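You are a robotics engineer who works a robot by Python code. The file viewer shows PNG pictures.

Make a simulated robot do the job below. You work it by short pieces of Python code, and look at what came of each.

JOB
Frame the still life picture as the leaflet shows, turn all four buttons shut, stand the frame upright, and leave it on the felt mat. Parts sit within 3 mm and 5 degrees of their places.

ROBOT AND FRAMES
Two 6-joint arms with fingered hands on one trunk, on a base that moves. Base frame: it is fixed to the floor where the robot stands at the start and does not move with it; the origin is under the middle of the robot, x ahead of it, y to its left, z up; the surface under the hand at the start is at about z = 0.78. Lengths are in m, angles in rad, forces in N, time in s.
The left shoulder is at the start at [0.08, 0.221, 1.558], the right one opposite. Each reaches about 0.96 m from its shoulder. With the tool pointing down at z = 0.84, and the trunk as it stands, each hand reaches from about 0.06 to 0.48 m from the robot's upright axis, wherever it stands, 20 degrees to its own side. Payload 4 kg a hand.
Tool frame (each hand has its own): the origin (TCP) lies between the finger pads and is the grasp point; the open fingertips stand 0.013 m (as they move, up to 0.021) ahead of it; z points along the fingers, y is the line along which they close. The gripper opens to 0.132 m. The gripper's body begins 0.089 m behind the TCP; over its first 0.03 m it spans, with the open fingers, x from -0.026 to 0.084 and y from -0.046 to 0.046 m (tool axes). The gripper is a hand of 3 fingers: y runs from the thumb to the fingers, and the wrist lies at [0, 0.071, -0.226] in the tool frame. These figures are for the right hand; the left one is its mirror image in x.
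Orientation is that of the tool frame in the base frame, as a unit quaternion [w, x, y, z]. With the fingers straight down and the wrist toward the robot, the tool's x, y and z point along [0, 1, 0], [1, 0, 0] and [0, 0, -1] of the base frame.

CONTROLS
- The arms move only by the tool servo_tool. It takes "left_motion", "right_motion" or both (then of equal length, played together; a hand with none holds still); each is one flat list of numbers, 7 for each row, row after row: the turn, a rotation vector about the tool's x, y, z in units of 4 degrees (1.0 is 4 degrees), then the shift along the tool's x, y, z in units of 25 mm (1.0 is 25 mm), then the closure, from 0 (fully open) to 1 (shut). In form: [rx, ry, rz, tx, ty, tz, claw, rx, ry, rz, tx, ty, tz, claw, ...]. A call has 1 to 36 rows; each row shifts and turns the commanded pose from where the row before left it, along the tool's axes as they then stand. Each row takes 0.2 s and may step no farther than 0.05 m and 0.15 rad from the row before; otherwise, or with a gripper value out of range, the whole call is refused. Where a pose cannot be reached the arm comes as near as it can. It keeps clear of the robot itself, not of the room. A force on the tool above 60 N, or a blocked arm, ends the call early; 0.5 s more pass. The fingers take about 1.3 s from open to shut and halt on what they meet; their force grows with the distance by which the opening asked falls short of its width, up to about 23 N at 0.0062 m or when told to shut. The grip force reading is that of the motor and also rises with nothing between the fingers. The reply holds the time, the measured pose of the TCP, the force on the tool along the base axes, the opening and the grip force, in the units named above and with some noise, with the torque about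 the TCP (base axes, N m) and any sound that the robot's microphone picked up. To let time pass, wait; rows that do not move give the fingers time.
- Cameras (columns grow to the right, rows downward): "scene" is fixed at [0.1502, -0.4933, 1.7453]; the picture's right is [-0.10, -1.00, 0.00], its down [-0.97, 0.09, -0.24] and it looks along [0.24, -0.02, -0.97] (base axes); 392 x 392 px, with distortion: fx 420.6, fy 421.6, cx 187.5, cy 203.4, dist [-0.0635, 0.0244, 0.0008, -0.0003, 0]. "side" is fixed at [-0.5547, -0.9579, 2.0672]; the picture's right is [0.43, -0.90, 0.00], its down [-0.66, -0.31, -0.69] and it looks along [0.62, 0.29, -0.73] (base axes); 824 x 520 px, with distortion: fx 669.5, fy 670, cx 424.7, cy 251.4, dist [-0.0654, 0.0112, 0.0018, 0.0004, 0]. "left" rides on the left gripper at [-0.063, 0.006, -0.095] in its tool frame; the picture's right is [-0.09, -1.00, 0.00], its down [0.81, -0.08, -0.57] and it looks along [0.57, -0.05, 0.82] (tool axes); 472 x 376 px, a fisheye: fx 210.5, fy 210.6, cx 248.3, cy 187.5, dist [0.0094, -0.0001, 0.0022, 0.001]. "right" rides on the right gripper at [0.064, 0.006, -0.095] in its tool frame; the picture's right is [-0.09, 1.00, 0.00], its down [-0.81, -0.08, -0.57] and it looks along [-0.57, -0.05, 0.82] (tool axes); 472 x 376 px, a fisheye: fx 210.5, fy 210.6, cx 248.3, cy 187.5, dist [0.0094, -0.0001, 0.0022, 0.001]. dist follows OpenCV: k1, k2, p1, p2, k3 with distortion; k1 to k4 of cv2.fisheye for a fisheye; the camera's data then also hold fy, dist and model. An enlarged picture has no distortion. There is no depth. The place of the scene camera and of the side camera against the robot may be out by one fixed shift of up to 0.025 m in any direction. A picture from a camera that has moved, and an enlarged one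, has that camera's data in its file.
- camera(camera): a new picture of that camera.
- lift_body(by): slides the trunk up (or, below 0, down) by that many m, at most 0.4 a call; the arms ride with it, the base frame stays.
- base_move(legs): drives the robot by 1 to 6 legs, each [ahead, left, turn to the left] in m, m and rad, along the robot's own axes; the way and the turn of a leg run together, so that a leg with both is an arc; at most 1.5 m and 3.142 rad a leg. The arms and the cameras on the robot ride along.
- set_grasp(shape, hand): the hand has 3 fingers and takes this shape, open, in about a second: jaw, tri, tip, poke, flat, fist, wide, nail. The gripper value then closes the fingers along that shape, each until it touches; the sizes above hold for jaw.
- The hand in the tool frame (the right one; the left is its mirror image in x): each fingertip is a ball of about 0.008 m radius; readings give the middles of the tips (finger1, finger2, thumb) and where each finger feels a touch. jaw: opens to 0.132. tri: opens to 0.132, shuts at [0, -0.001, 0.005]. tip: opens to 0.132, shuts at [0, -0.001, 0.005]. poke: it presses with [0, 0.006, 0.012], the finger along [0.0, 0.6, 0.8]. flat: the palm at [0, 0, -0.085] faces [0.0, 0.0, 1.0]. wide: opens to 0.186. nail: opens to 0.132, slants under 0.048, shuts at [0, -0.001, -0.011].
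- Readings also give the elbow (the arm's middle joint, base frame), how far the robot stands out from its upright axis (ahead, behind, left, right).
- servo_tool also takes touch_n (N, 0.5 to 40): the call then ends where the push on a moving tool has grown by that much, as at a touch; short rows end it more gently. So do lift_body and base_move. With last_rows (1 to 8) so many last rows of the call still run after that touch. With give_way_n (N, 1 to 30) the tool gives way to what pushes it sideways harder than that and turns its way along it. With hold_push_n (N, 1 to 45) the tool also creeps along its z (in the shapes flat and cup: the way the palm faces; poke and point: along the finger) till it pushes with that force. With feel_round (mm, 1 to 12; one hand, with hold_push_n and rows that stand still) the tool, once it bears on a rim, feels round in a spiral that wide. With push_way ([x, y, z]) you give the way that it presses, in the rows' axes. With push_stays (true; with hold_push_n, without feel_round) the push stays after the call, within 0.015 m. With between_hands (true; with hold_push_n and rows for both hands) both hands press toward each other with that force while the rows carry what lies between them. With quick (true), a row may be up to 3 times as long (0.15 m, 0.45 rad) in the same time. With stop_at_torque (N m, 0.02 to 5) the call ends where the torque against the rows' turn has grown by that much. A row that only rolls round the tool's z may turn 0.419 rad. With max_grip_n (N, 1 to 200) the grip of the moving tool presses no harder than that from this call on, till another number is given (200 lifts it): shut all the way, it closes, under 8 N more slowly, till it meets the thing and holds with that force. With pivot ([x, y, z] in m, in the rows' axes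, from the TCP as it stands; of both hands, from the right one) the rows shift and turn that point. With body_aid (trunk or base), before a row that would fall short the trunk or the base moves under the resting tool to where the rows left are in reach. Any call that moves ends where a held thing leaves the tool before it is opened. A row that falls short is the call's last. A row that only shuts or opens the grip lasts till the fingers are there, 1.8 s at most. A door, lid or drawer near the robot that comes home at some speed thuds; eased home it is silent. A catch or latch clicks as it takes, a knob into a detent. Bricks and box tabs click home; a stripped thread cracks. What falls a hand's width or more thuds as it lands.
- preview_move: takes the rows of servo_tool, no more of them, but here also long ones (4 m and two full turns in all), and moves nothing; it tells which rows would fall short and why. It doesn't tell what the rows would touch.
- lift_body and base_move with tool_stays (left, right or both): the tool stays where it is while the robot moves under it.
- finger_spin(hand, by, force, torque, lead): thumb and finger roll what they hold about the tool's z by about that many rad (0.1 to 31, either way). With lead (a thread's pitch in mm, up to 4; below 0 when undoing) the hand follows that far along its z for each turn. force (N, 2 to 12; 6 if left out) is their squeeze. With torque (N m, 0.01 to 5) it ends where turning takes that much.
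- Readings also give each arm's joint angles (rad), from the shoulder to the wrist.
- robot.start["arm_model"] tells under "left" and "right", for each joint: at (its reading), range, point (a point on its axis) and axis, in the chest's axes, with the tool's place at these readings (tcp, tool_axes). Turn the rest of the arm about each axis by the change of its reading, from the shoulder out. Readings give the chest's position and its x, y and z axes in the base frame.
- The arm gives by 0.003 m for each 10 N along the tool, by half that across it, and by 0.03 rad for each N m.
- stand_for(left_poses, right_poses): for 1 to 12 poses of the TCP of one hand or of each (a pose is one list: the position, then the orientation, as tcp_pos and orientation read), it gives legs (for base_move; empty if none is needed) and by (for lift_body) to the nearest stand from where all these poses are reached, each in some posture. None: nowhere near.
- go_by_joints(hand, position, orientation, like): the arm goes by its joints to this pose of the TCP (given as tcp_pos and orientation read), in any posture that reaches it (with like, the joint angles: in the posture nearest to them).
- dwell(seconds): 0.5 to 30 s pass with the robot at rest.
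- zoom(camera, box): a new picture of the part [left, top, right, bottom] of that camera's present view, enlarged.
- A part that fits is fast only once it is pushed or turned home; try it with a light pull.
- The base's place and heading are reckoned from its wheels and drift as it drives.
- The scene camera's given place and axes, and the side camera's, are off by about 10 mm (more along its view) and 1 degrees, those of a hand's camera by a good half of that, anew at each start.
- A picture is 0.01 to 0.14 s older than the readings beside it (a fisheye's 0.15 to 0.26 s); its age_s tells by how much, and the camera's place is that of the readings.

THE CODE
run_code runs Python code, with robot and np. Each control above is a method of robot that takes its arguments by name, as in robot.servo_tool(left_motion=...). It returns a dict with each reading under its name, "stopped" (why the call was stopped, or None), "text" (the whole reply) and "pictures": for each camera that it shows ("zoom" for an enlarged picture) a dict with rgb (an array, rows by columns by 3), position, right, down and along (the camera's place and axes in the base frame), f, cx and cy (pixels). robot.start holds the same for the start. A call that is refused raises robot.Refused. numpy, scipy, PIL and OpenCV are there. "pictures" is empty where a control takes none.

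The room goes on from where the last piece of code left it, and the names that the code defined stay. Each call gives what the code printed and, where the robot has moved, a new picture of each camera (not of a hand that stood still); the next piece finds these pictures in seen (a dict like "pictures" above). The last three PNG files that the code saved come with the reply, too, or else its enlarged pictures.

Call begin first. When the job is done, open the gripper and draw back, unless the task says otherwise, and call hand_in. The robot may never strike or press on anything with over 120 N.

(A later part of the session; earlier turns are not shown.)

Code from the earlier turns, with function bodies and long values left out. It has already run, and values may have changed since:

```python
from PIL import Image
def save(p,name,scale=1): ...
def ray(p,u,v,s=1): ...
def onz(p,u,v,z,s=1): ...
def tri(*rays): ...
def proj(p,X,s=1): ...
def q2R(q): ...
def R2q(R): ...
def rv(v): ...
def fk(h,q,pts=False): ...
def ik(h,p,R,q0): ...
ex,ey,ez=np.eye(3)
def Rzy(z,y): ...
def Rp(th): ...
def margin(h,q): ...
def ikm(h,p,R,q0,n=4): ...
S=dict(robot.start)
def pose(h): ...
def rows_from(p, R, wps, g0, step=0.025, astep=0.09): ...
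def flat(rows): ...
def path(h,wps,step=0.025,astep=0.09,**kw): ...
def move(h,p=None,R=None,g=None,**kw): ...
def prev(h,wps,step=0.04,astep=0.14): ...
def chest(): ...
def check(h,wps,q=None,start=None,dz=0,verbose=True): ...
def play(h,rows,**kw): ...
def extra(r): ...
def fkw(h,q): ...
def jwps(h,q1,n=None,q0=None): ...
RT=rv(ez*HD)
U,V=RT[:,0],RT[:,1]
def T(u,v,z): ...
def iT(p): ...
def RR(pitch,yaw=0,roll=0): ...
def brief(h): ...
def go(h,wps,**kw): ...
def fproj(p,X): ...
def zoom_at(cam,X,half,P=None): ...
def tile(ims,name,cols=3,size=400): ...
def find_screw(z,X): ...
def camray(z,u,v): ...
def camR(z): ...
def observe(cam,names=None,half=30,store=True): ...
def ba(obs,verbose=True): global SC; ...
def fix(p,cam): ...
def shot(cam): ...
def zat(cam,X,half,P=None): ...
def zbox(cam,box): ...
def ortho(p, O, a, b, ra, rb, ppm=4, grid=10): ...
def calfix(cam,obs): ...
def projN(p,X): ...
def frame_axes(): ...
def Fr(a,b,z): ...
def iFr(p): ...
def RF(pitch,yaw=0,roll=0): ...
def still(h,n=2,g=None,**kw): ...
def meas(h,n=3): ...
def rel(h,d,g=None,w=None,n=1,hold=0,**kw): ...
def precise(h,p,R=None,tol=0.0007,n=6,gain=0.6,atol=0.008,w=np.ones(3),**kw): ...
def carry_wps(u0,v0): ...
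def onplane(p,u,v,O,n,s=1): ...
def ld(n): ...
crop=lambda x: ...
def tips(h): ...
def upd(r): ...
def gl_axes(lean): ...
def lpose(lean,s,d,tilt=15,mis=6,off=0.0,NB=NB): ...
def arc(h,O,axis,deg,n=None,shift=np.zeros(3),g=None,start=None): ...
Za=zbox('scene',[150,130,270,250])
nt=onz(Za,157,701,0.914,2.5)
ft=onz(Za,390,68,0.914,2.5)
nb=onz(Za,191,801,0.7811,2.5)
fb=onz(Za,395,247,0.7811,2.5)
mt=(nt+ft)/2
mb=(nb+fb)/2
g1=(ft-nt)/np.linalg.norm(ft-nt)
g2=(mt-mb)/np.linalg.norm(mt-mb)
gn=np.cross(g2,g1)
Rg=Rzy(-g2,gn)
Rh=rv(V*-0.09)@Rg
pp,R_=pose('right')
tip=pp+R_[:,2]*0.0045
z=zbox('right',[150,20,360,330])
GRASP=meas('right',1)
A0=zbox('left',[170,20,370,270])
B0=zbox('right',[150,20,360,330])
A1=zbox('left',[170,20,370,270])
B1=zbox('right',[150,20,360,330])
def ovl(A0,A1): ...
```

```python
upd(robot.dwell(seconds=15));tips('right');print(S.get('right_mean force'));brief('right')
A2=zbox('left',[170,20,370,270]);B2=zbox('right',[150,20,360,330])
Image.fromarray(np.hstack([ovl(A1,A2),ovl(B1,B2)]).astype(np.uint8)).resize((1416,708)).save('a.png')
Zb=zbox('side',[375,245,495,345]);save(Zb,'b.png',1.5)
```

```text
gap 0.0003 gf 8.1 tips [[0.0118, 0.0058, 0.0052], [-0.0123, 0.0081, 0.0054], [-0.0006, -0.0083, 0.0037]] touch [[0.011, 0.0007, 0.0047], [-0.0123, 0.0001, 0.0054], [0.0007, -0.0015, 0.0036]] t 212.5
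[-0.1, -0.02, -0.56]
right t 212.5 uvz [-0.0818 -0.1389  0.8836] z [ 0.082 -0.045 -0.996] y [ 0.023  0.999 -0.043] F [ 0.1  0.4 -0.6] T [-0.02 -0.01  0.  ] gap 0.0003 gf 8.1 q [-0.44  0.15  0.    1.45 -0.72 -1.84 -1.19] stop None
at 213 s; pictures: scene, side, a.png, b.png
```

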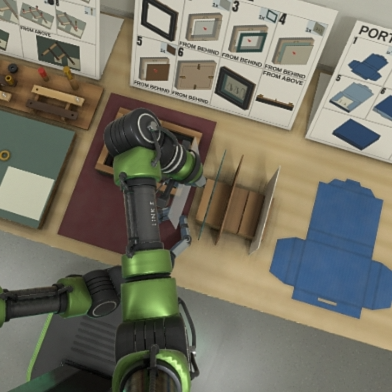

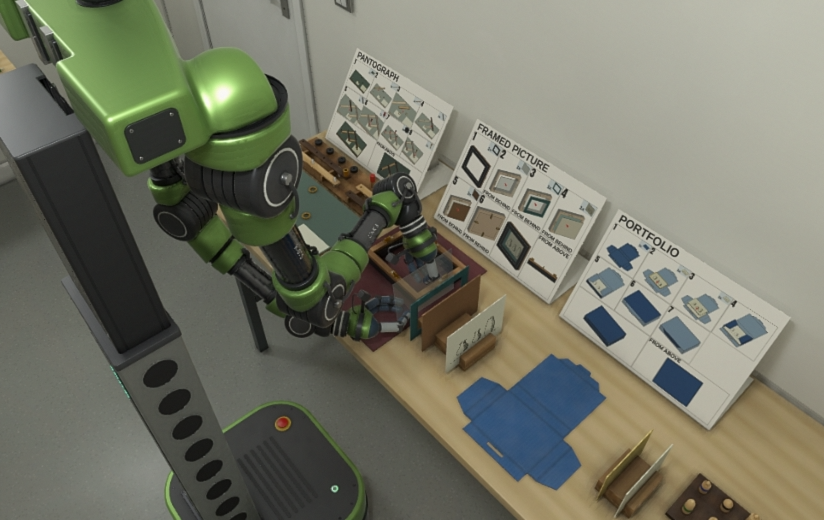

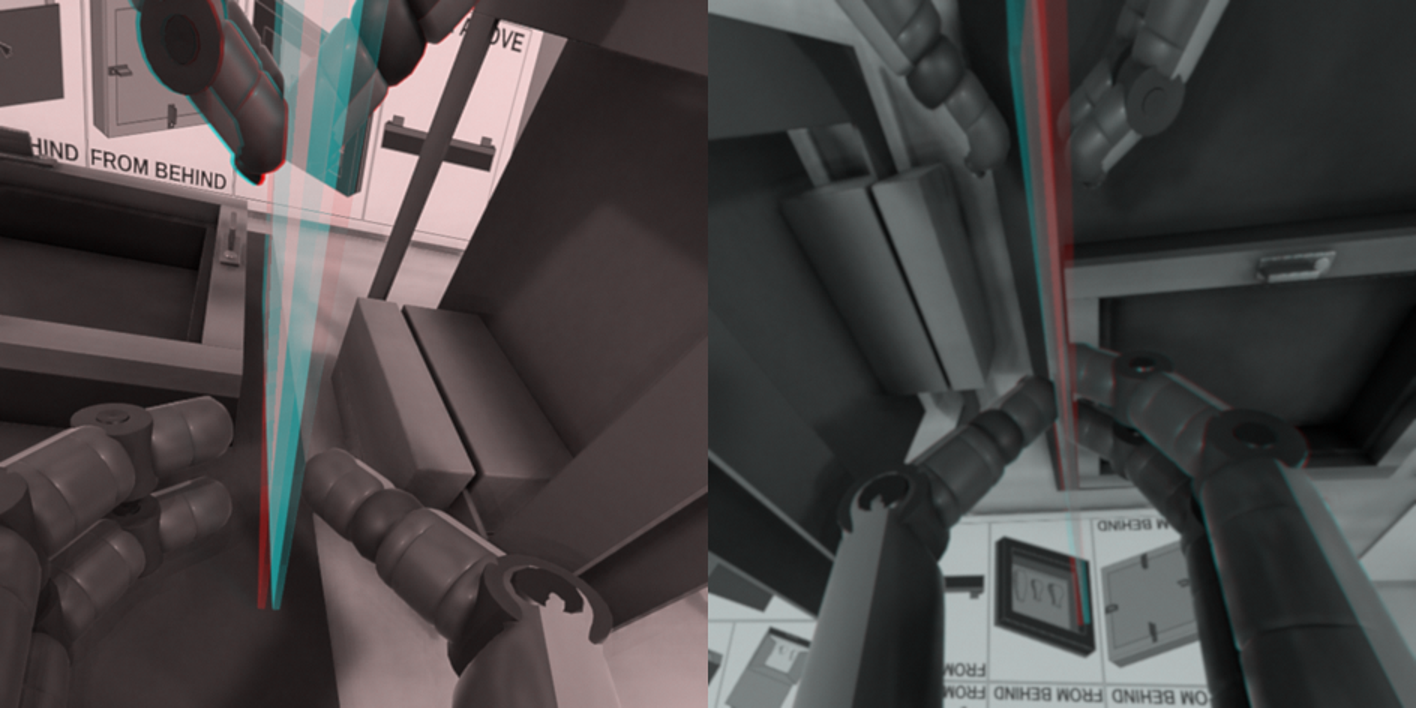

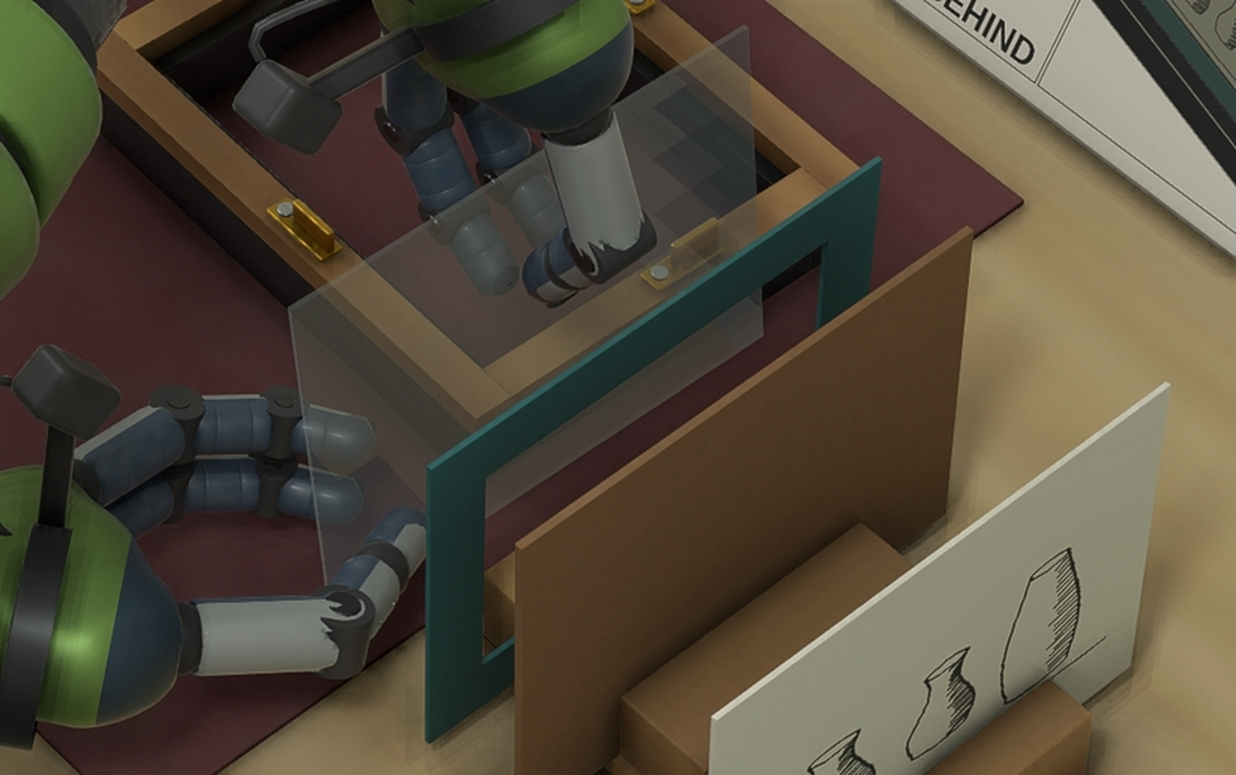

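```python
rel('right',-ez*0.004,n=2,hold=1);brief('right')
p,R=pose('left')
go('left',[(p-U*0.05,R,None),(T(-0.25,-0.10,0.87),R,None),(T(-0.27,0.0,0.91),lpose(27.5,0.036,0)[1],None)],step=0.015)
tgt=T(-0.24,0.10,0.95);Rt=RR(22,-20)
C,A=chest(); q,e=ik('left',A.T@(tgt-C),A.T@Rt,[-0.57,-0.74,0,2.02,-0.16,-0.77,0.3]);print(q,e)
for a in jwps('left',q,n=6): print(iT(a[0]))
```

```text
right t 213.2 uvz [-0.0813 -0.1384  0.8816] z [ 0.08  -0.045 -0.996] y [ 0.025  0.999 -0.043] F [ 0.5  0.6 -0.4] T [ 0.01  0.02 -0.01] gap 0.0003 gf 8.3 q [-0.44  0.15  0.    1.44 -0.72 -1.84 -1.18] stop None
left t 218.1 uvz [-0.2703  0.0007  0.91  ] z [ 0.96   0.006 -0.28 ] y [0.119 0.895 0.429] F [-0.2  0.   0.4] T [-0.01  0.04  0.01] gap 0.0182 gf 0.0 q [-1.45 -0.56  0.    1.77  1.94  0.68 -0.22] stop None
[-0.4016 -0.7733  0.      2.1505 -0.031  -0.8918  0.0641] 3.781662862333392e-15
[-0.2504 -0.0259  0.9735]
[-0.2462 -0.0421  1.0171]
[-0.2491 -0.0467  1.0307]
[-0.2487 -0.031   1.0145]
[-0.2425  0.0161  0.9809]
[-0.24  0.1   0.95]
at 218 s; pictures: scene, right, left, side
```

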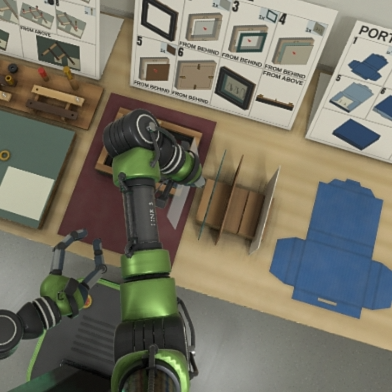

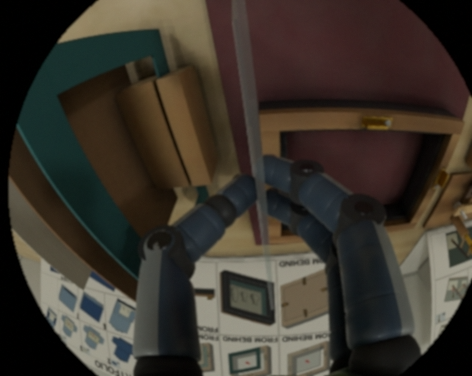

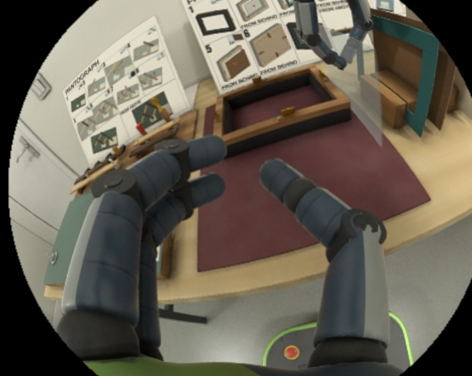

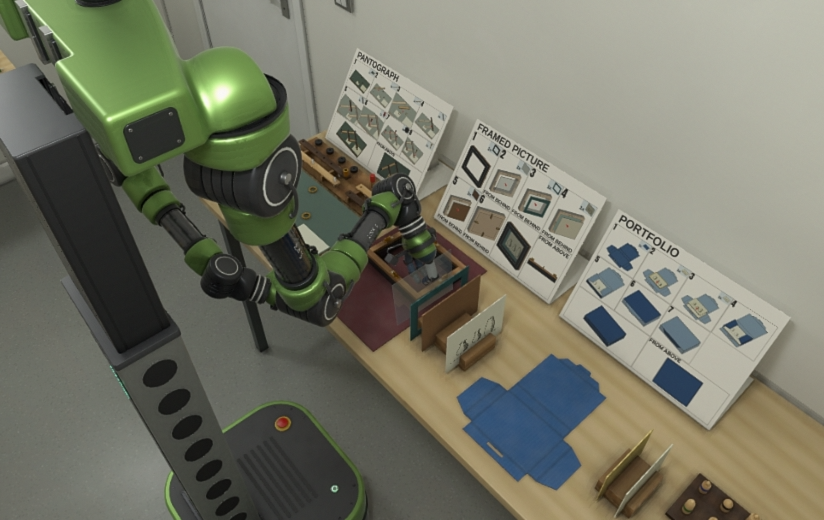

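```python
go('left',[(T(-0.27,0.12,0.92),pose('left')[1],None)])
tgt=T(-0.24,0.17,0.96);Rt=RR(22,-20)
C,A=chest(); q,e=ik('left',A.T@(tgt-C),A.T@Rt,[-0.3,-0.74,0,2.02,-0.16,-0.77,0.3]);print(q,e)
ps=[iT(a[0]) for a in jwps('left',q,n=6)];print(np.array(ps))
if min(x[1] for x in ps)>0.02:
    r=upd(robot.go_by_joints(hand='left',position=[float(x) for x in tgt],orientation=R2q(Rt),like=[float(x) for x in q]));print(extra(r));brief('left')
for dz in (0,0.03,0.06):
    C,A=chest();C=C+dz*ez;print(dz)
    for pp,R in [(Fr(0.03,0.12,0.89),RF(55,-60)),(Fr(0.05,0.04,0.82),RF(60,-60)),(Fr(0.05,0.04,0.82),RF(60,-80)),(Fr(0.05,0.04,0.82),RF(50,-60)),(Fr(0.05,0.04,0.82),rv(V*-0.3)@RF(65,-80))]:
        q,e=ikm('left',A.T@(pp-C),A.T@R,[-0.3,0.3,0,1.0,-0.2,-1.5,-1.0]);print('  L',q.round(2),round(e,4))
    for pp,R in [(T(-0.083,-0.14,0.94),Rh),(T(-0.06,-0.07,0.935),RR(78,60)),(Fr(-0.01,0,0.93),RF(70,20)),(Fr(0.0,0,0.92),RF(70)),(Fr(0.02,0,0.89),RF(62)),(Fr(-0.02,0.02,0.90),RF(52)),(Fr(-0.055,0.02,0.835),RF(35)),(Fr(-0.10,0.02,0.835),RF(35))]:
        q,e=ikm('right',A.T@(pp-C),A.T@R,[-0.5,0.2,0,1.3,-0.1,-1.5,0.3]);print('  R',q.round(2),round(e,4))
```

```text
left t 219.7 uvz [-0.2688  0.1184  0.9204] z [ 0.962  0.009 -0.274] y [0.114 0.894 0.433] F [-0.1 -0.5 -0.9] T [-0.02  0.01  0.02] gap 0.0185 gf 0.2 q [-0.85 -0.83  0.    1.88  1.45  0.12  0.01] stop None
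[ 0.3643 -0.779   0.      2.1817  0.36   -1.0526 -0.8393] 4.858435175031945e-10
[[-0.2561  0.0994  0.9567]
 [-0.2413  0.0894  0.9819]
 [-0.2299  0.0902  0.9937]
 [-0.2234  0.1036  0.9917]
 [-0.2251  0.1309  0.9787]
 [-0.24    0.17    0.96  ]]
Traceback (most recent call last):
  File "code50", line 7, in <module>
    r=upd(robot.go_by_joints(hand='left',position=[float(x) for x in tgt],orientation=R2q(Rt),like=[float(x) for x in q]));print(extra(r));brief('left')
          ~~~~~~~~~~~~~~~~~~^^^^^^^^^^^^^^^^^^^^^^^^^^^^^^^^^^^^^^^^^^^^^^^^^^^^^^^^^^^^^^^^^^^^^^^^^^^^^^^^^^^^^^^^^^^^^
Refused: it found no way there; nothing moved
at 220 s; pictures: scene, left, side
```

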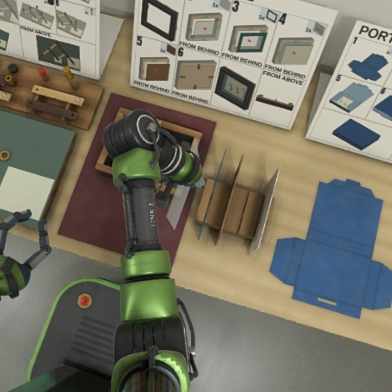

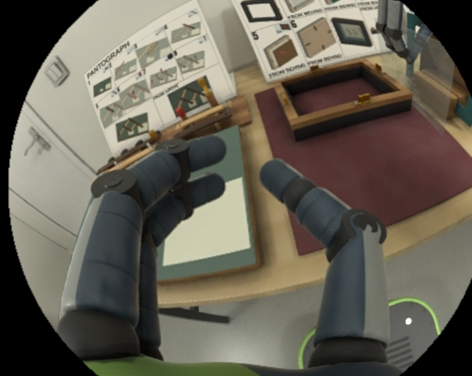

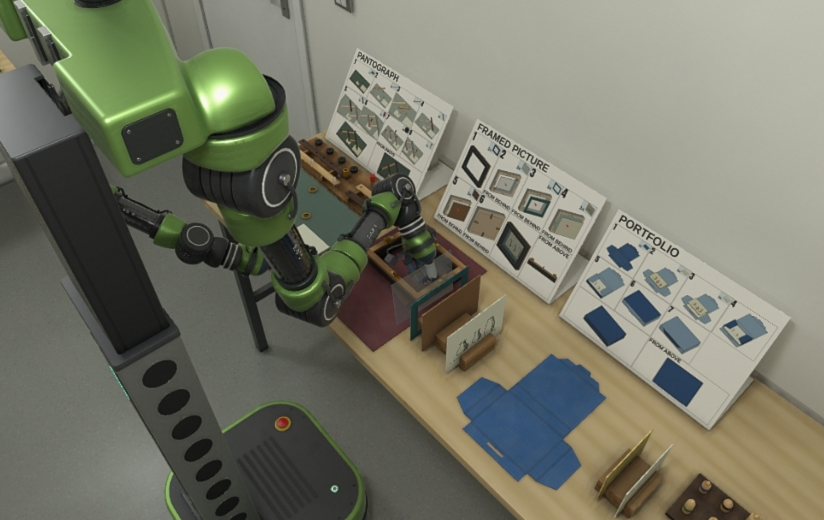

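```python
tgt=T(-0.16,0.15,0.96);Rt=RR(30,-20)
C,A=chest(); q,e=ik('left',A.T@(tgt-C),A.T@Rt,[-0.3,-0.6,0,2.02,-0.0,-1.0,0.0]);print(q,e)
ps=[iT(a[0]) for a in jwps('left',q,n=6)];print(np.array(ps))
try:
    r=upd(robot.go_by_joints(hand='left',position=[float(x) for x in tgt],orientation=R2q(Rt),like=[float(x) for x in q]));print(extra(r));brief('left')
except robot.Refused as e: print(e)
for dz in (0,0.03,0.06):
    C,A=chest();C=C+dz*ez;print(dz)
    for pp,R in [(Fr(0.03,0.12,0.89),RF(55,-60)),(Fr(0.05,0.04,0.82),RF(60,-60)),(Fr(0.05,0.04,0.82),RF(60,-80)),(Fr(0.05,0.04,0.82),RF(50,-60)),(Fr(0.05,0.04,0.82),rv(V*-0.3)@RF(65,-80))]:
        q,e=ikm('left',A.T@(pp-C),A.T@R,[-0.3,0.3,0,1.0,-0.2,-1.5,-1.0]);print('  L',q.round(2),round(e,4))
    for pp,R in [(T(-0.083,-0.14,0.94),Rh),(T(-0.06,-0.07,0.935),RR(78,60)),(Fr(-0.01,0,0.93),RF(70,20)),(Fr(0.0,0,0.92),RF(70)),(Fr(0.02,0,0.89),RF(62)),(Fr(-0.02,0.02,0.90),RF(52)),(Fr(-0.055,0.02,0.835),RF(35)),(Fr(-0.10,0.02,0.835),RF(35))]:
        q,e=ikm('right',A.T@(pp-C),A.T@R,[-0.5,0.2,0,1.3,-0.1,-1.5,0.3]);print('  R',q.round(2),round(e,4))
```

```text
[ 0.03   -0.5216  0.      2.1432  0.1311 -1.3011 -0.3954] 9.305825544202653e-11
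[[-0.2504  0.0667  0.9575]
 [-0.2291  0.0337  0.9819]
 [-0.2077  0.0229  0.9905]
 [-0.1858  0.0379  0.9851]
 [-0.1673  0.0811  0.972 ]
 [-0.16    0.15    0.96  ]]
[]
left t 222.1 uvz [-0.159   0.1503  0.9599] z [ 0.813 -0.296 -0.501] y [ 0.471 -0.171  0.865] F [ 0.8 -0.8 -0.4] T [ 0.02 -0.    0.  ] gap 0.0185 gf 0.1 q [ 0.04 -0.54  0.    2.15  0.14 -1.29 -0.41] stop None
0
  L [-0.1   0.27  0.    1.32 -0.07 -1.64 -0.96] 0.0
  L [-0.28  0.48  0.    0.8  -0.12 -1.41 -0.75] 0.0
  L [-0.27  0.55  0.    0.68 -0.17 -1.31 -1.1 ] 0.0
  L [-0.23  0.39  0.    0.9  -0.   -1.3  -0.83] 0.0
  L [-0.34  0.33  0.    1.01 -0.35 -1.21 -0.93] 0.0
  R [-0.43  0.15  0.    1.61 -0.75 -1.96 -1.31] 0.0
  R [-0.39  0.27  0.    1.41 -0.32 -2.01 -0.76] 0.0281
  R [-0.42  0.33  0.    1.36  0.04 -2.01  0.1 ] 0.012
  R [-0.42  0.36  0.    1.3   0.16 -1.98  0.48] 0.0
  R [-0.43  0.33  0.    1.25  0.09 -1.77  0.46] 0.0
  R [-0.55  0.16  0.    1.48  0.02 -1.67  0.57] 0.0
  R [-0.7  -0.01  0.    1.39 -0.18 -1.19  0.76] 0.0
  R [-0.79 -0.1   0.    1.48 -0.2  -1.21  0.85] 0.0
0.03
  L [-0.1   0.28  0.    1.22 -0.07 -1.55 -0.96] 0.0
  L [-0.28  0.56  0.    0.56 -0.13 -1.25 -0.73] 0.0
  L [-0.27  0.74  0.    0.21 -0.19 -1.04 -1.05] 0.0001
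  L [-0.23  0.45  0.    0.71 -0.   -1.16 -0.83] 0.0
  L [-0.34  0.38  0.    0.84 -0.37 -1.1  -0.88] 0.0
  R [-0.43  0.15  0.    1.52 -0.73 -1.89 -1.24] 0.0
  R [-0.4   0.29  0.    1.35 -0.31 -2.01 -0.73] 0.0068
  R [-0.42  0.33  0.    1.28  0.04 -1.97  0.1 ] 0.0
  R [-0.42  0.37  0.    1.2   0.16 -1.89  0.46] 0.0
  R [-0.43  0.35  0.    1.14  0.09 -1.67  0.45] 0.0
  R [-0.55  0.17  0.    1.38  0.02 -1.58  0.57] 0.0
  R [-0.7   0.02  0.    1.26 -0.19 -1.09  0.78] 0.0
  R [-0.79 -0.07  0.    1.36 -0.21 -1.12  0.88] 0.0
0.06
  L [-0.1   0.3   0.    1.09 -0.07 -1.45 -0.95] 0.0
  L [-0.29  0.7   0.    0.21 -0.15 -1.03 -0.69] 0.0088
  L [-0.27  0.71  0.    0.21 -0.2  -0.98 -1.02] 0.018
  L [-0.23  0.62  0.    0.3  -0.   -0.92 -0.83] 0.0
  L [-0.34  0.46  0.    0.61 -0.41 -0.96 -0.81] 0.0
  R [-0.43  0.15  0.    1.43 -0.71 -1.83 -1.18] 0.0
  R [-0.4   0.3   0.    1.26 -0.3  -1.95 -0.7 ] 0.0
  R [-0.42  0.34  0.    1.18  0.03 -1.87  0.09] 0.0
  R [-0.42  0.38  0.    1.09  0.15 -1.79  0.45] 0.0
  R [-0.43  0.37  0.    1.01  0.09 -1.57  0.44] 0.0
  R [-0.55  0.18  0.    1.28  0.02 -1.49  0.57] 0.0
  R [-0.7   0.06  0.    1.12 -0.2  -0.99  0.81] 0.0
  R [-0.79 -0.03  0.    1.23 -0.22 -1.02  0.9 ] 0.0
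at 222 s; pictures: scene, left, side
```

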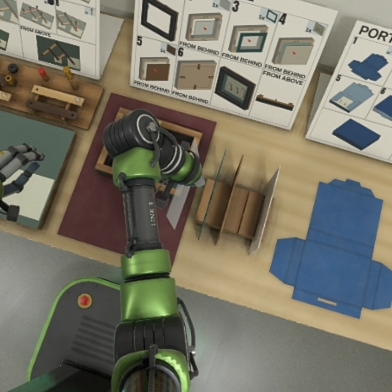

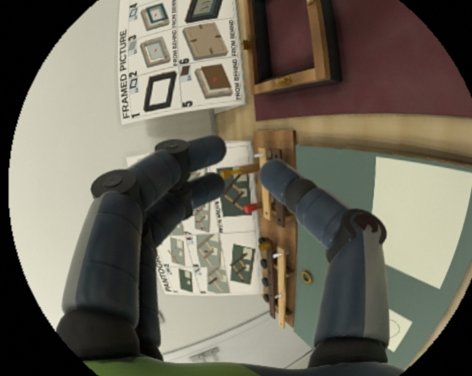

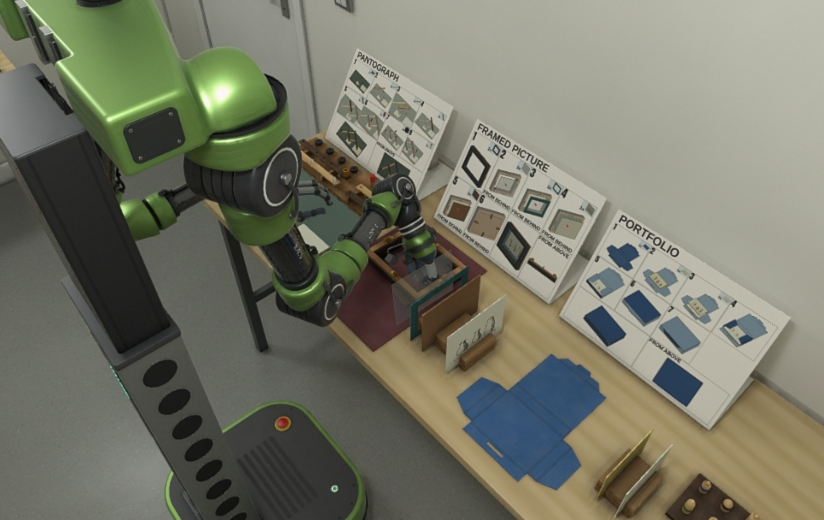

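```python
r=upd(robot.lift_body(by=0.04));brief('right');tips('right')
rel('right',ez*0.018,n=3)
go('left',[(T(-0.06,0.17,0.98),RR(45,-45),None),(Fr(0.02,0.19,0.95),RF(52,-65),None)])
p,R=pose('right')
w=[(T(-0.07,-0.10,0.945),rv(V*-0.1)@RR(82,75),None),(T(-0.05,-0.06,0.938),rv(V*-0.1)@RR(74,50),None),(Fr(-0.02,0,0.932),rv(V*-0.03)@RF(69,20),None),(Fr(-0.005,0,0.925),RF(66)@rv(ey*0.0),None)]
ok,q=check('right',w)
# glass corners in the tool frame, from the grasp
Gp,GRm=GRASP; SH=np.array([GRm.T@(c-Gp) for c in (nb,fb,nt,ft)]);print(SH)
for p_,R_,g in w: print([iFr(p_+R_@c).round(3).tolist() for c in SH[:2]])
```

```text
right t 223.2 uvz [-0.0818 -0.1374  0.9196] z [ 0.08  -0.045 -0.996] y [ 0.023  0.999 -0.044] F [-0.3  0.1 -0.4] T [ 0.02 -0.    0.06] gap 0.0003 gf 8.1 q [-0.44  0.15  0.    1.45 -0.72 -1.84 -1.19] stop None
   gap 0.0003 gf 8.1 tips [[0.0118, 0.0058, 0.0052], [-0.0123, 0.0081, 0.0054], [-0.0006, -0.0083, 0.0037]] touch [[0.0101, -0.0003, 0.0045], [-0.0121, 0.0012, 0.0052], [0.0003, -0.0006, 0.0047]] t 223.2
left t 227.3 uvz [0.005  0.1556 0.9477] z [ 0.25  -0.564 -0.787] y [ 0.32  -0.719  0.617] F [ 0.2 -0.2  0.4] T [ 0.03 -0.01 -0.02] gap 0.0185 gf 0.1 q [ 0.08  0.23  0.    1.44 -0.03 -1.67 -1.23] stop None
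  chk right [ 0.423 -0.492  0.945] [-0.41  0.18  0.    1.51 -0.5  -1.93 -0.99] err 0.0 margin 0.07 jump 0.08
  chk right [ 0.457 -0.463  0.938] [-0.41  0.23  0.    1.44 -0.23 -1.95 -0.5 ] err 0.0 margin 0.05 jump 0.13
  chk right [ 0.478 -0.442  0.932] [-0.44  0.27  0.    1.35  0.03 -1.93  0.11] err 0.0 margin 0.05 jump 0.15
  chk right [ 0.492 -0.448  0.925] [-0.44  0.31  0.    1.29  0.13 -1.84  0.48] err 0.0 margin 0.1 jump 0.12
[[ 0.0994  0.0007  0.0898]
 [-0.0782  0.0001  0.105 ]
 [ 0.0876  0.0003 -0.0427]
 [-0.0907  0.0005 -0.0274]]
[[-0.134, -0.031, 0.847], [0.039, -0.073, 0.849]]
[[-0.083, 0.055, 0.846], [0.058, -0.055, 0.845]]
[[-0.021, 0.105, 0.848], [0.045, -0.061, 0.836]]
[[0.032, 0.099, 0.843], [0.038, -0.078, 0.829]]
at 227 s; pictures: scene, right, left, side
```

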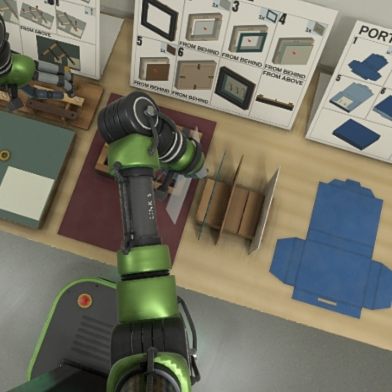

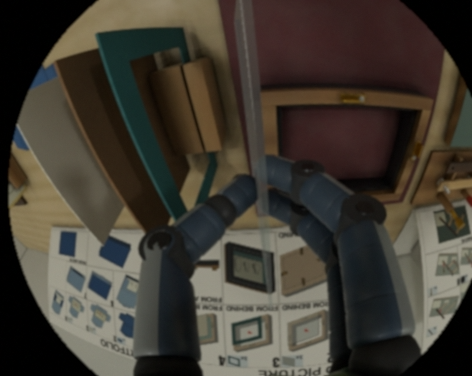

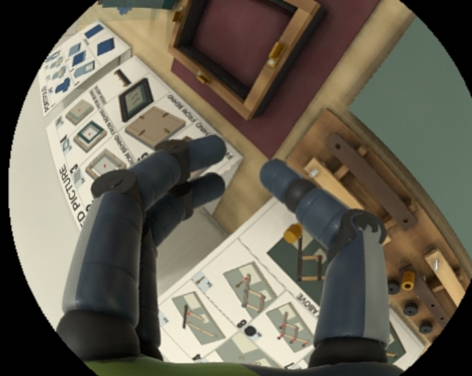

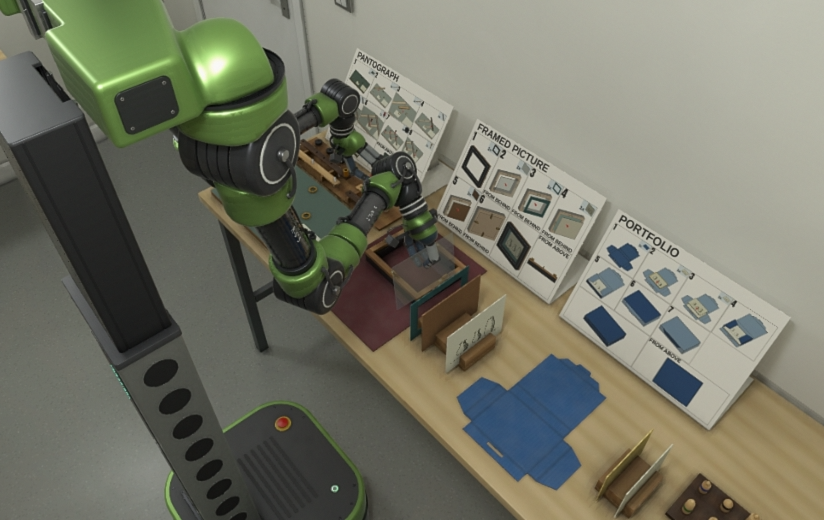

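```python
def sheetQ(SH):
    x=SH[0]-SH[1];x/=np.linalg.norm(x);z=(SH[0]+SH[1]-SH[2]-SH[3]);z-=x*(z@x);z/=np.linalg.norm(z)
    return np.column_stack([x,np.cross(z,x),z])
Q=sheetQ(SH)
w=[(T(-0.07,-0.10,0.945),rv(V*-0.1)@RR(82,75),None),(T(-0.05,-0.06,0.94),rv(V*-0.1)@RR(74,50),None),(Fr(-0.025,0,0.936),RF(68,22)@Q.T,None),(Fr(-0.012,0,0.928),RF(64)@Q.T,None)]
ok,q=check('right',w)
for p_,R_,g in w: print([iFr(p_+R_@c).round(3).tolist() for c in SH[:2]])
if ok:
    path('right',w[:2],step=0.012,astep=0.06);brief('right');tips('right')
```

```text
chk right [ 0.423 -0.492  0.945] [-0.41  0.18  0.    1.51 -0.5  -1.93 -0.99] err 0.0 margin 0.07 jump 0.08
  chk right [ 0.457 -0.463  0.94 ] [-0.41  0.23  0.    1.44 -0.23 -1.95 -0.5 ] err 0.0 margin 0.05 jump 0.13
  chk right [ 0.474 -0.44   0.936] [-0.48  0.27  0.    1.37 -0.03 -1.96  0.14] err 0.0 margin 0.03 jump 0.16
  chk right [ 0.486 -0.445  0.928] [-0.49  0.29  0.    1.31  0.06 -1.85  0.56] err 0.0 margin 0.08 jump 0.14
[[-0.134, -0.031, 0.847], [0.039, -0.073, 0.849]]
[[-0.083, 0.055, 0.848], [0.058, -0.055, 0.847]]
[[-0.025, 0.099, 0.845], [0.042, -0.067, 0.845]]
[[0.031, 0.091, 0.84], [0.031, -0.087, 0.84]]
right t 230.7 uvz [-0.0523 -0.0596  0.9417] z [ 0.277  0.213 -0.937] y [0.589 0.733 0.341] F [-0.1  0.6 -0.4] T [-0.02  0.04  0.02] gap 0.0003 gf 7.6 q [-0.42  0.21  0.    1.47 -0.23 -1.96 -0.49] stop None
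   gap 0.0003 gf 7.6 tips [[0.0118, 0.0058, 0.0052], [-0.0123, 0.0081, 0.0054], [-0.0006, -0.0083, 0.0037]] touch [[0.0107, -0.0003, 0.0038], [-0.0124, 0.0014, 0.0046], [-0.0005, -0.0008, 0.004]] t 230.7
at 231 s; pictures: scene, right, side
```

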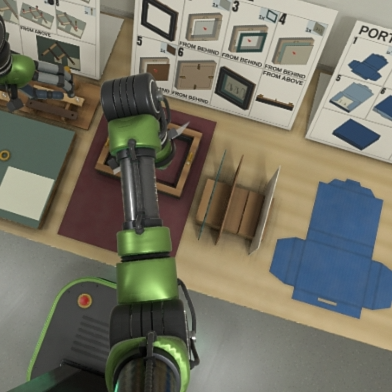

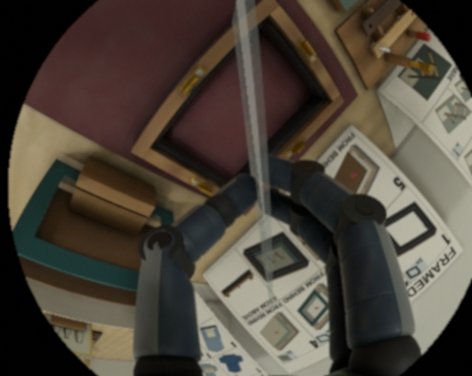

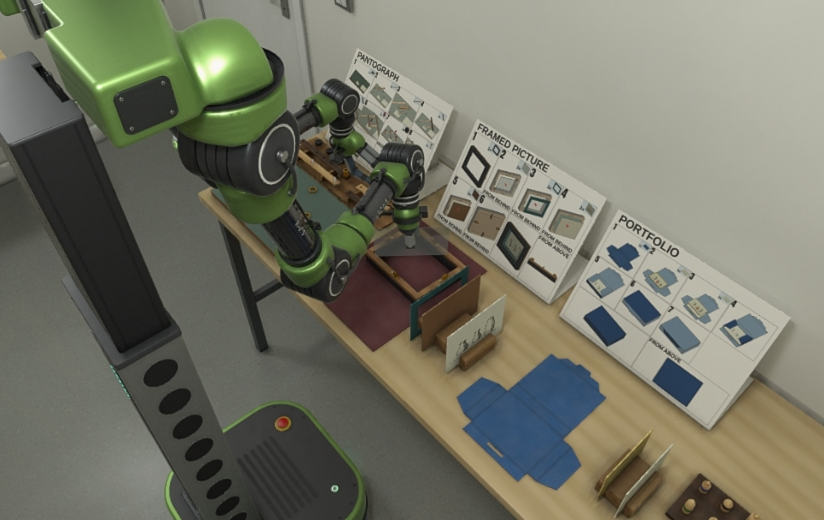

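```python
path('right',w[2:],step=0.012,astep=0.06);brief('right');tips('right')
go('left',[(Fr(0.045,0.155,0.915),RF(55,-88),0.45)])
robot.dwell(seconds=0.5)
PL=shot('left')
ZL=zat('left',Fr(0.035,0.07,0.825),55,PL);save(ZL,'a.png',2)
ZS=zat('side',Fr(0.02,-0.04,0.85),55);save(ZS,'b.png',1.5)
ZC=zat('scene',Fr(0.02,-0.04,0.85),45);save(ZC,'c.png',2.5)
```

```text
right t 234.4 uvz [-0.0315 -0.0308  0.9269] z [ 0.433 -0.09  -0.897] y [ 0.9   -0.004  0.435] F [-0.1 -0.5  0. ] T [ 0.01 -0.02 -0.05] gap 0.0003 gf 8.3 q [-0.5   0.29  0.    1.32  0.06 -1.86  0.56] stop None
   gap 0.0003 gf 8.3 tips [[0.0111, 0.0078, 0.0052], [-0.0121, 0.006, 0.0049], [-0.0006, -0.0083, 0.0037]] touch [[0.0113, 0.0, 0.0049], [-0.0113, -0.0002, 0.0039], [0.0002, -0.0006, 0.0039]] t 234.4
left t 236.0 uvz [0.0265 0.1224 0.9147] z [ 0.009 -0.572 -0.82 ] y [ 0.021 -0.82   0.573] F [-0.4 -0.8  0.6] T [0.05 0.   0.02] gap 0.0717 gf 0.1 q [-0.01  0.4   0.    1.1  -0.09 -1.5  -1.54] stop None
at 236 s; pictures: scene, right, left, side, a.png, b.png, c.png
```

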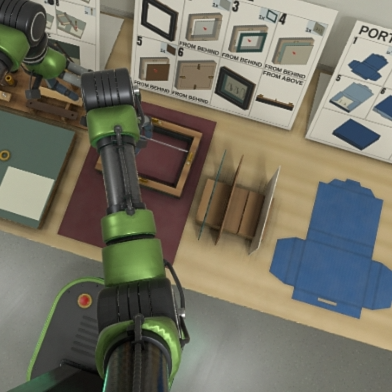

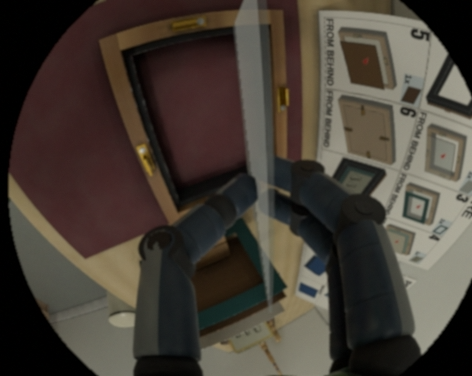

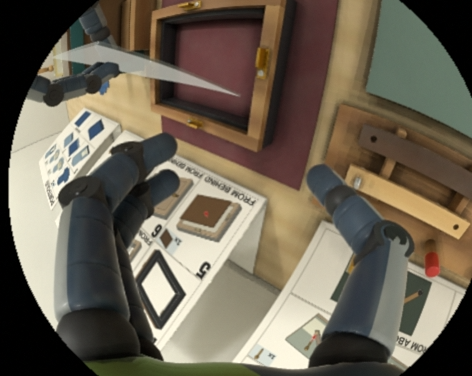

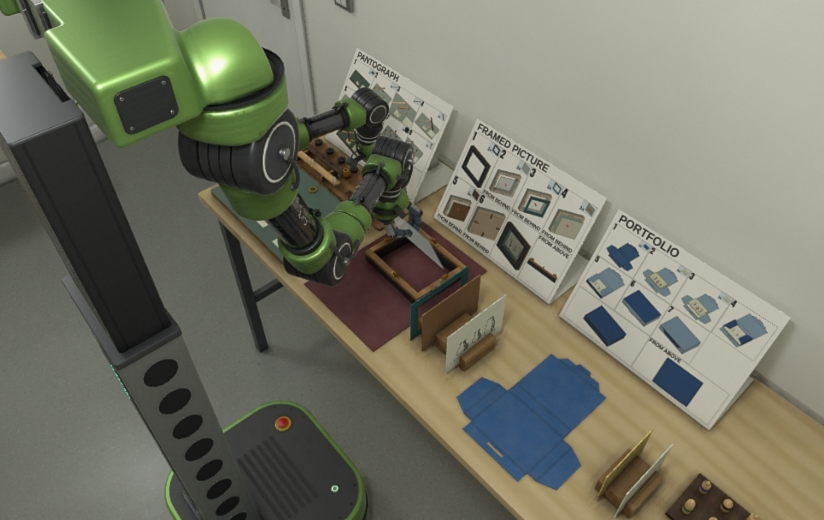

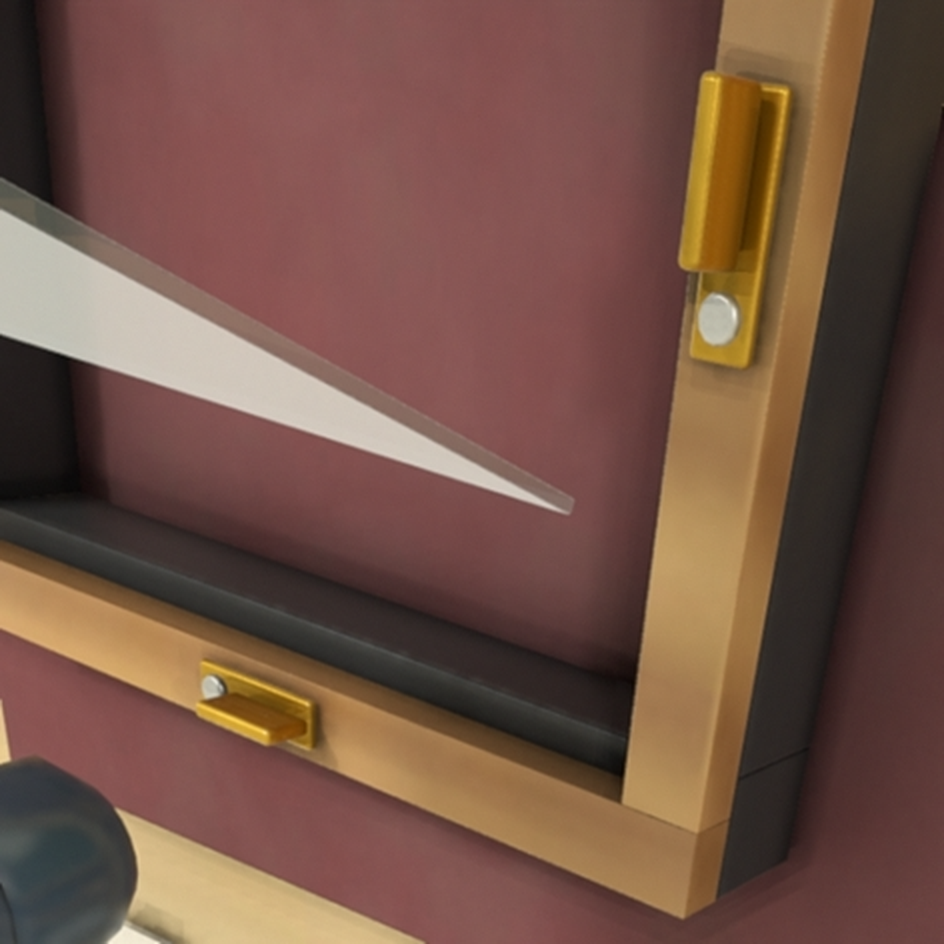

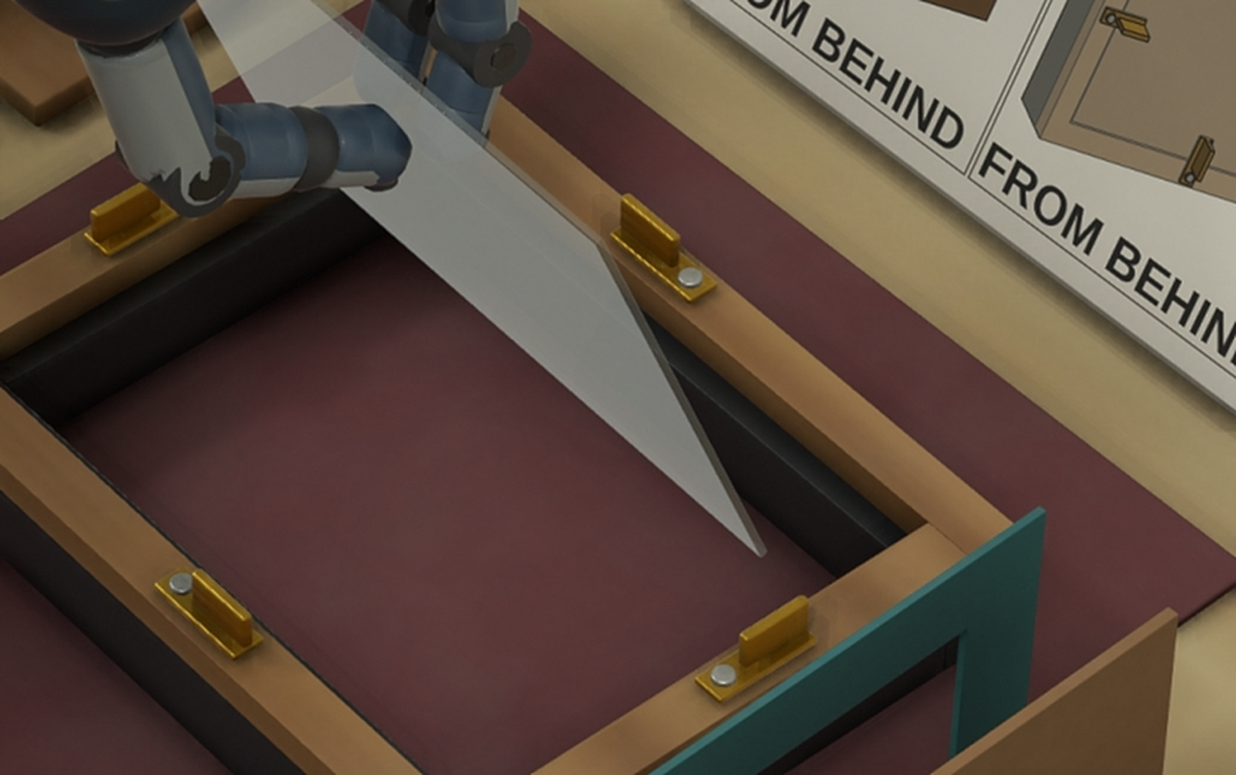

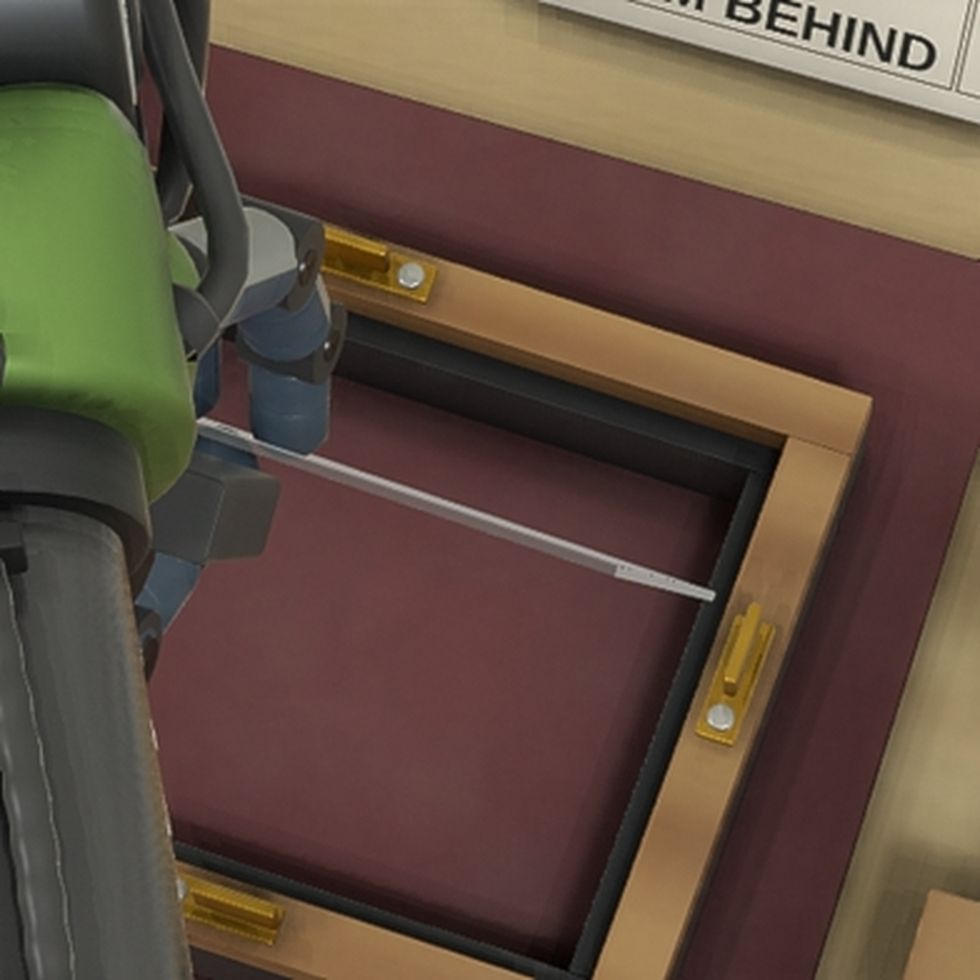

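```python
br,e=tri(ray(ZS,763,554,1.5),ray(ZC,617,569,2.5));print('bottom right',iFr(br),e)
tr,e=tri(ray(ZS,599,244,1.5),ray(ZC,715,596,2.5));print('top right',iFr(tr),e,np.linalg.norm(tr-br))
print('frame check scene',[iFr(onz(ZC,*a,0.8165,2.5)) for a in [(788,436),(871,398)]],[iFr(onz(ZC,*a,0.8208,2.5)) for a in [(411,275),(720,716)]])
print('frame check side',[iFr(onz(ZS,*a,0.8165,1.5)) for a in [(928,523)]],[iFr(onz(ZS,*a,0.8208,1.5)) for a in [(690,277),(723,675),(181,583)]])
print('frame check left',[iFr(onz(ZL,*a,0.8165,2)) for a in [(622,802),(685,918)]],[iFr(onz(ZL,*a,0.8208,2)) for a in [(717,319),(213,686)]])
print([iFr(onz(ZL,572,505,z_,2)) for z_ in (0.83,0.835,0.84)])
ZR=zbox('right',[190,0,310,110]);save(ZR,'a.png',2)
```

```text
bottom right [ 0.034  -0.0658  0.8071] [0.005, 0.005]
top right [-0.0385 -0.1047  0.9884] [0.0052, 0.0052] 0.1990666368790447
frame check scene [array([ 0.0672, -0.0905,  0.8165]), array([ 0.0816, -0.1049,  0.8165])] [array([ 0.0746, -0.0004,  0.8208]), array([-0.0001, -0.0975,  0.8208])]
frame check side [array([ 0.0683, -0.0901,  0.8165])] [array([0.0749, 0.0003, 0.8208]), array([-0.0002, -0.0981,  0.8208]), array([-0.0758, -0.0002,  0.8208])]
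frame check left [array([0.0682, 0.0902, 0.8165]), array([0.0827, 0.1049, 0.8165])] [array([0.0007, 0.0979, 0.8208]), array([ 0.0751, -0.0005,  0.8208])]
[array([0.0244, 0.085 , 0.83  ]), array([0.0232, 0.0887, 0.835 ]), array([0.0219, 0.0924, 0.84  ])]
at 236 s; pictures: a.png
```

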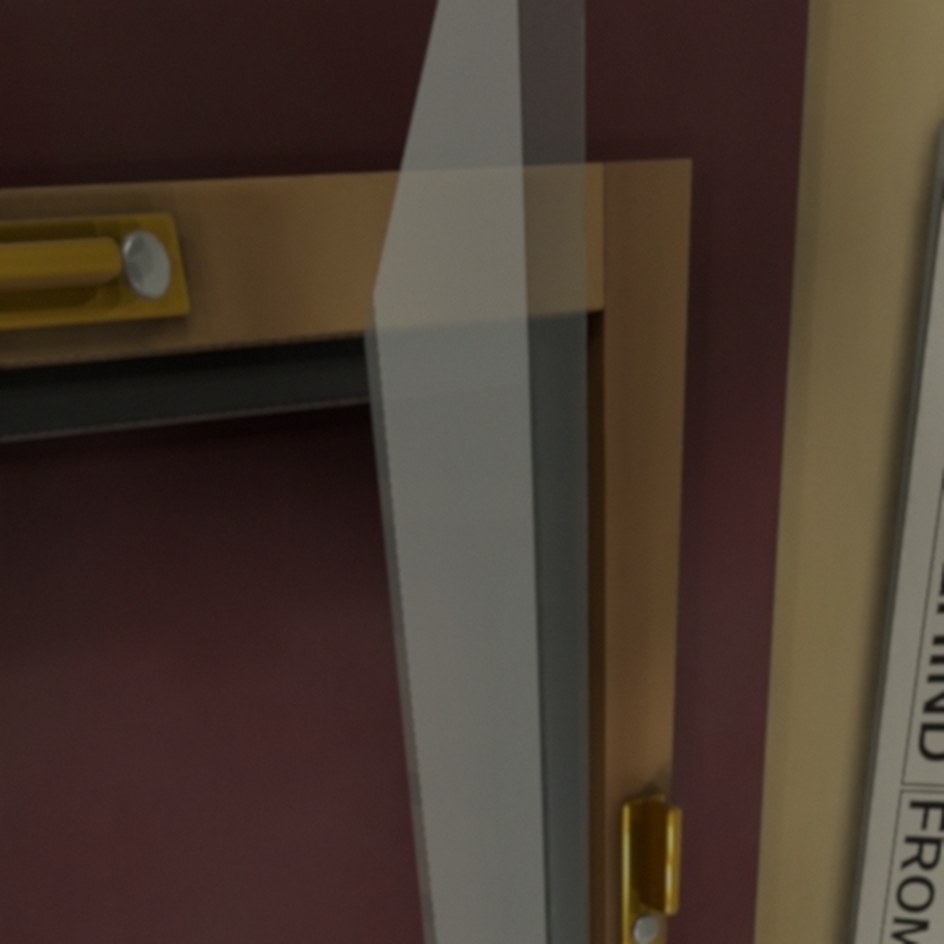

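```python
br,e=tri(ray(ZS,763,554,1.5),ray(ZC,715,596,2.5));print('bottom right',iFr(br),e)
tr,e=tri(ray(ZS,599,244,1.5),ray(ZC,617,569,2.5));print('top right',iFr(tr),e,np.linalg.norm(tr-br))
bl,e=tri(ray(ZL,572,505,2),ray(ZR,369,298,2));print('bottom left',iFr(bl),e,np.linalg.norm(bl-br))
print('frame check right',[iFr(onz(ZR,*a,0.8165,2)) for a in [(604,311),(692,158)]],iFr(onz(ZR,146,264,0.8208,2)))
p,R=pose('right');print(iFr(p),[R.T@(x-p) for x in (bl,br,tr)])
```

```text
bottom right [ 0.0182 -0.0899  0.8409] [0.0002, 0.0002]
top right [-0.0263 -0.0847  0.9629] [0.001, 0.001] 0.13000658267521317
bottom left [0.0221 0.0918 0.8392] [0.0001, 0.0001] 0.18175513443126148
frame check right [array([0.0685, 0.0902, 0.8165]), array([0.0831, 0.1049, 0.8165])] [0.001  0.0978 0.8208]
[-0.0118  0.0029  0.9261] [array([ 0.096 , -0.0067,  0.0857]), array([-0.0854, -0.0108,  0.0968]), array([-0.0905,  0.0023, -0.0324])]
at 236 s; pictures: none, as the robot has not moved
```

```python
FA,FB=frame_axes()[:,0],frame_axes()[:,1]
p,R=pose('right');BC=R.T@((bl+br)/2-p)   # bottom centre in tool
def edge_pose(a,b,z,pitch,yaw,BC=None,Qm=None):
    BC=globals()['BC'] if BC is None else BC; Qm=Q if Qm is None else Qm
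    R=RF(pitch,yaw)@Qm.T; return Fr(a,b,z)-R@BC,R
pz=edge_pose(0.043,0.0,0.8205,57,9)
go('right',[edge_pose(0.04,0,0.834,58,9)+(None,),pz+(None,)],step=0.006,astep=0.04);precise('right',*pz,w=np.array([.4,1,.6]));tips('right')
def looks(Xl=None,Xr=None):
    global ZL,ZS,ZC,ZR
    ZL=zat('left',Xl,38);ZR=zat('right',Xl,38);ZS=zat('side',Xr,24);ZC=zat('scene',Xr,20)
    o=Image.new('RGB',(1200,1200))
    for i,z in enumerate((ZL,ZR,ZS,ZC)):
        if z is None: continue
        im=Image.fromarray(z['rgb'].astype(np.uint8));s=600/im.width;z['s']=s
        o.paste(im.resize((600,int(im.height*s)),Image.LANCZOS),((i%2)*600,(i//2)*600))
    o.save('a.png')
def rL(u,v): return ray(ZL,u,v,ZL['s'])
def rR(u,v): return ray(ZR,u-600,v,ZR['s'])
def rS(u,v): return ray(ZS,u,v-600,ZS['s'])
def rC(u,v): return ray(ZC,u-600,v-600,ZC['s'])
looks(Fr(0.03,0.085,0.818),Fr(0.045,-0.085,0.818))
```

```text
right t 238.5 uvz [-0.0182 -0.0393  0.9027] z [ 0.549 -0.011 -0.836] y [0.831 0.119 0.544] F [-0.   0.3 -0.8] T [ 0.05  0.02 -0.01] gap 0.0003 gf 8.0 q [-0.48  0.23  0.    1.32 -0.02 -1.68  0.39] stop None
right t 244.8 uvz [-0.0186 -0.0363  0.9017] z [ 0.552 -0.006 -0.834] y [0.827 0.127 0.547] F [ 0.3 -1.3 -0.5] T [-0.    0.01  0.01] gap 0.0003 gf 8.2 q [-0.49  0.23  0.    1.31 -0.02 -1.68  0.39] stop None
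   gap 0.0003 gf 8.2 tips [[0.0127, 0.0063, 0.0048], [-0.0126, 0.0067, 0.0049], [-0.0006, -0.0083, 0.0037]] touch [[0.0108, 0.0005, 0.0038], [-0.0125, 0.001, 0.0035], [0.0002, -0.001, 0.0038]] t 244.8
at 245 s; pictures: scene, right, side, a.png
```

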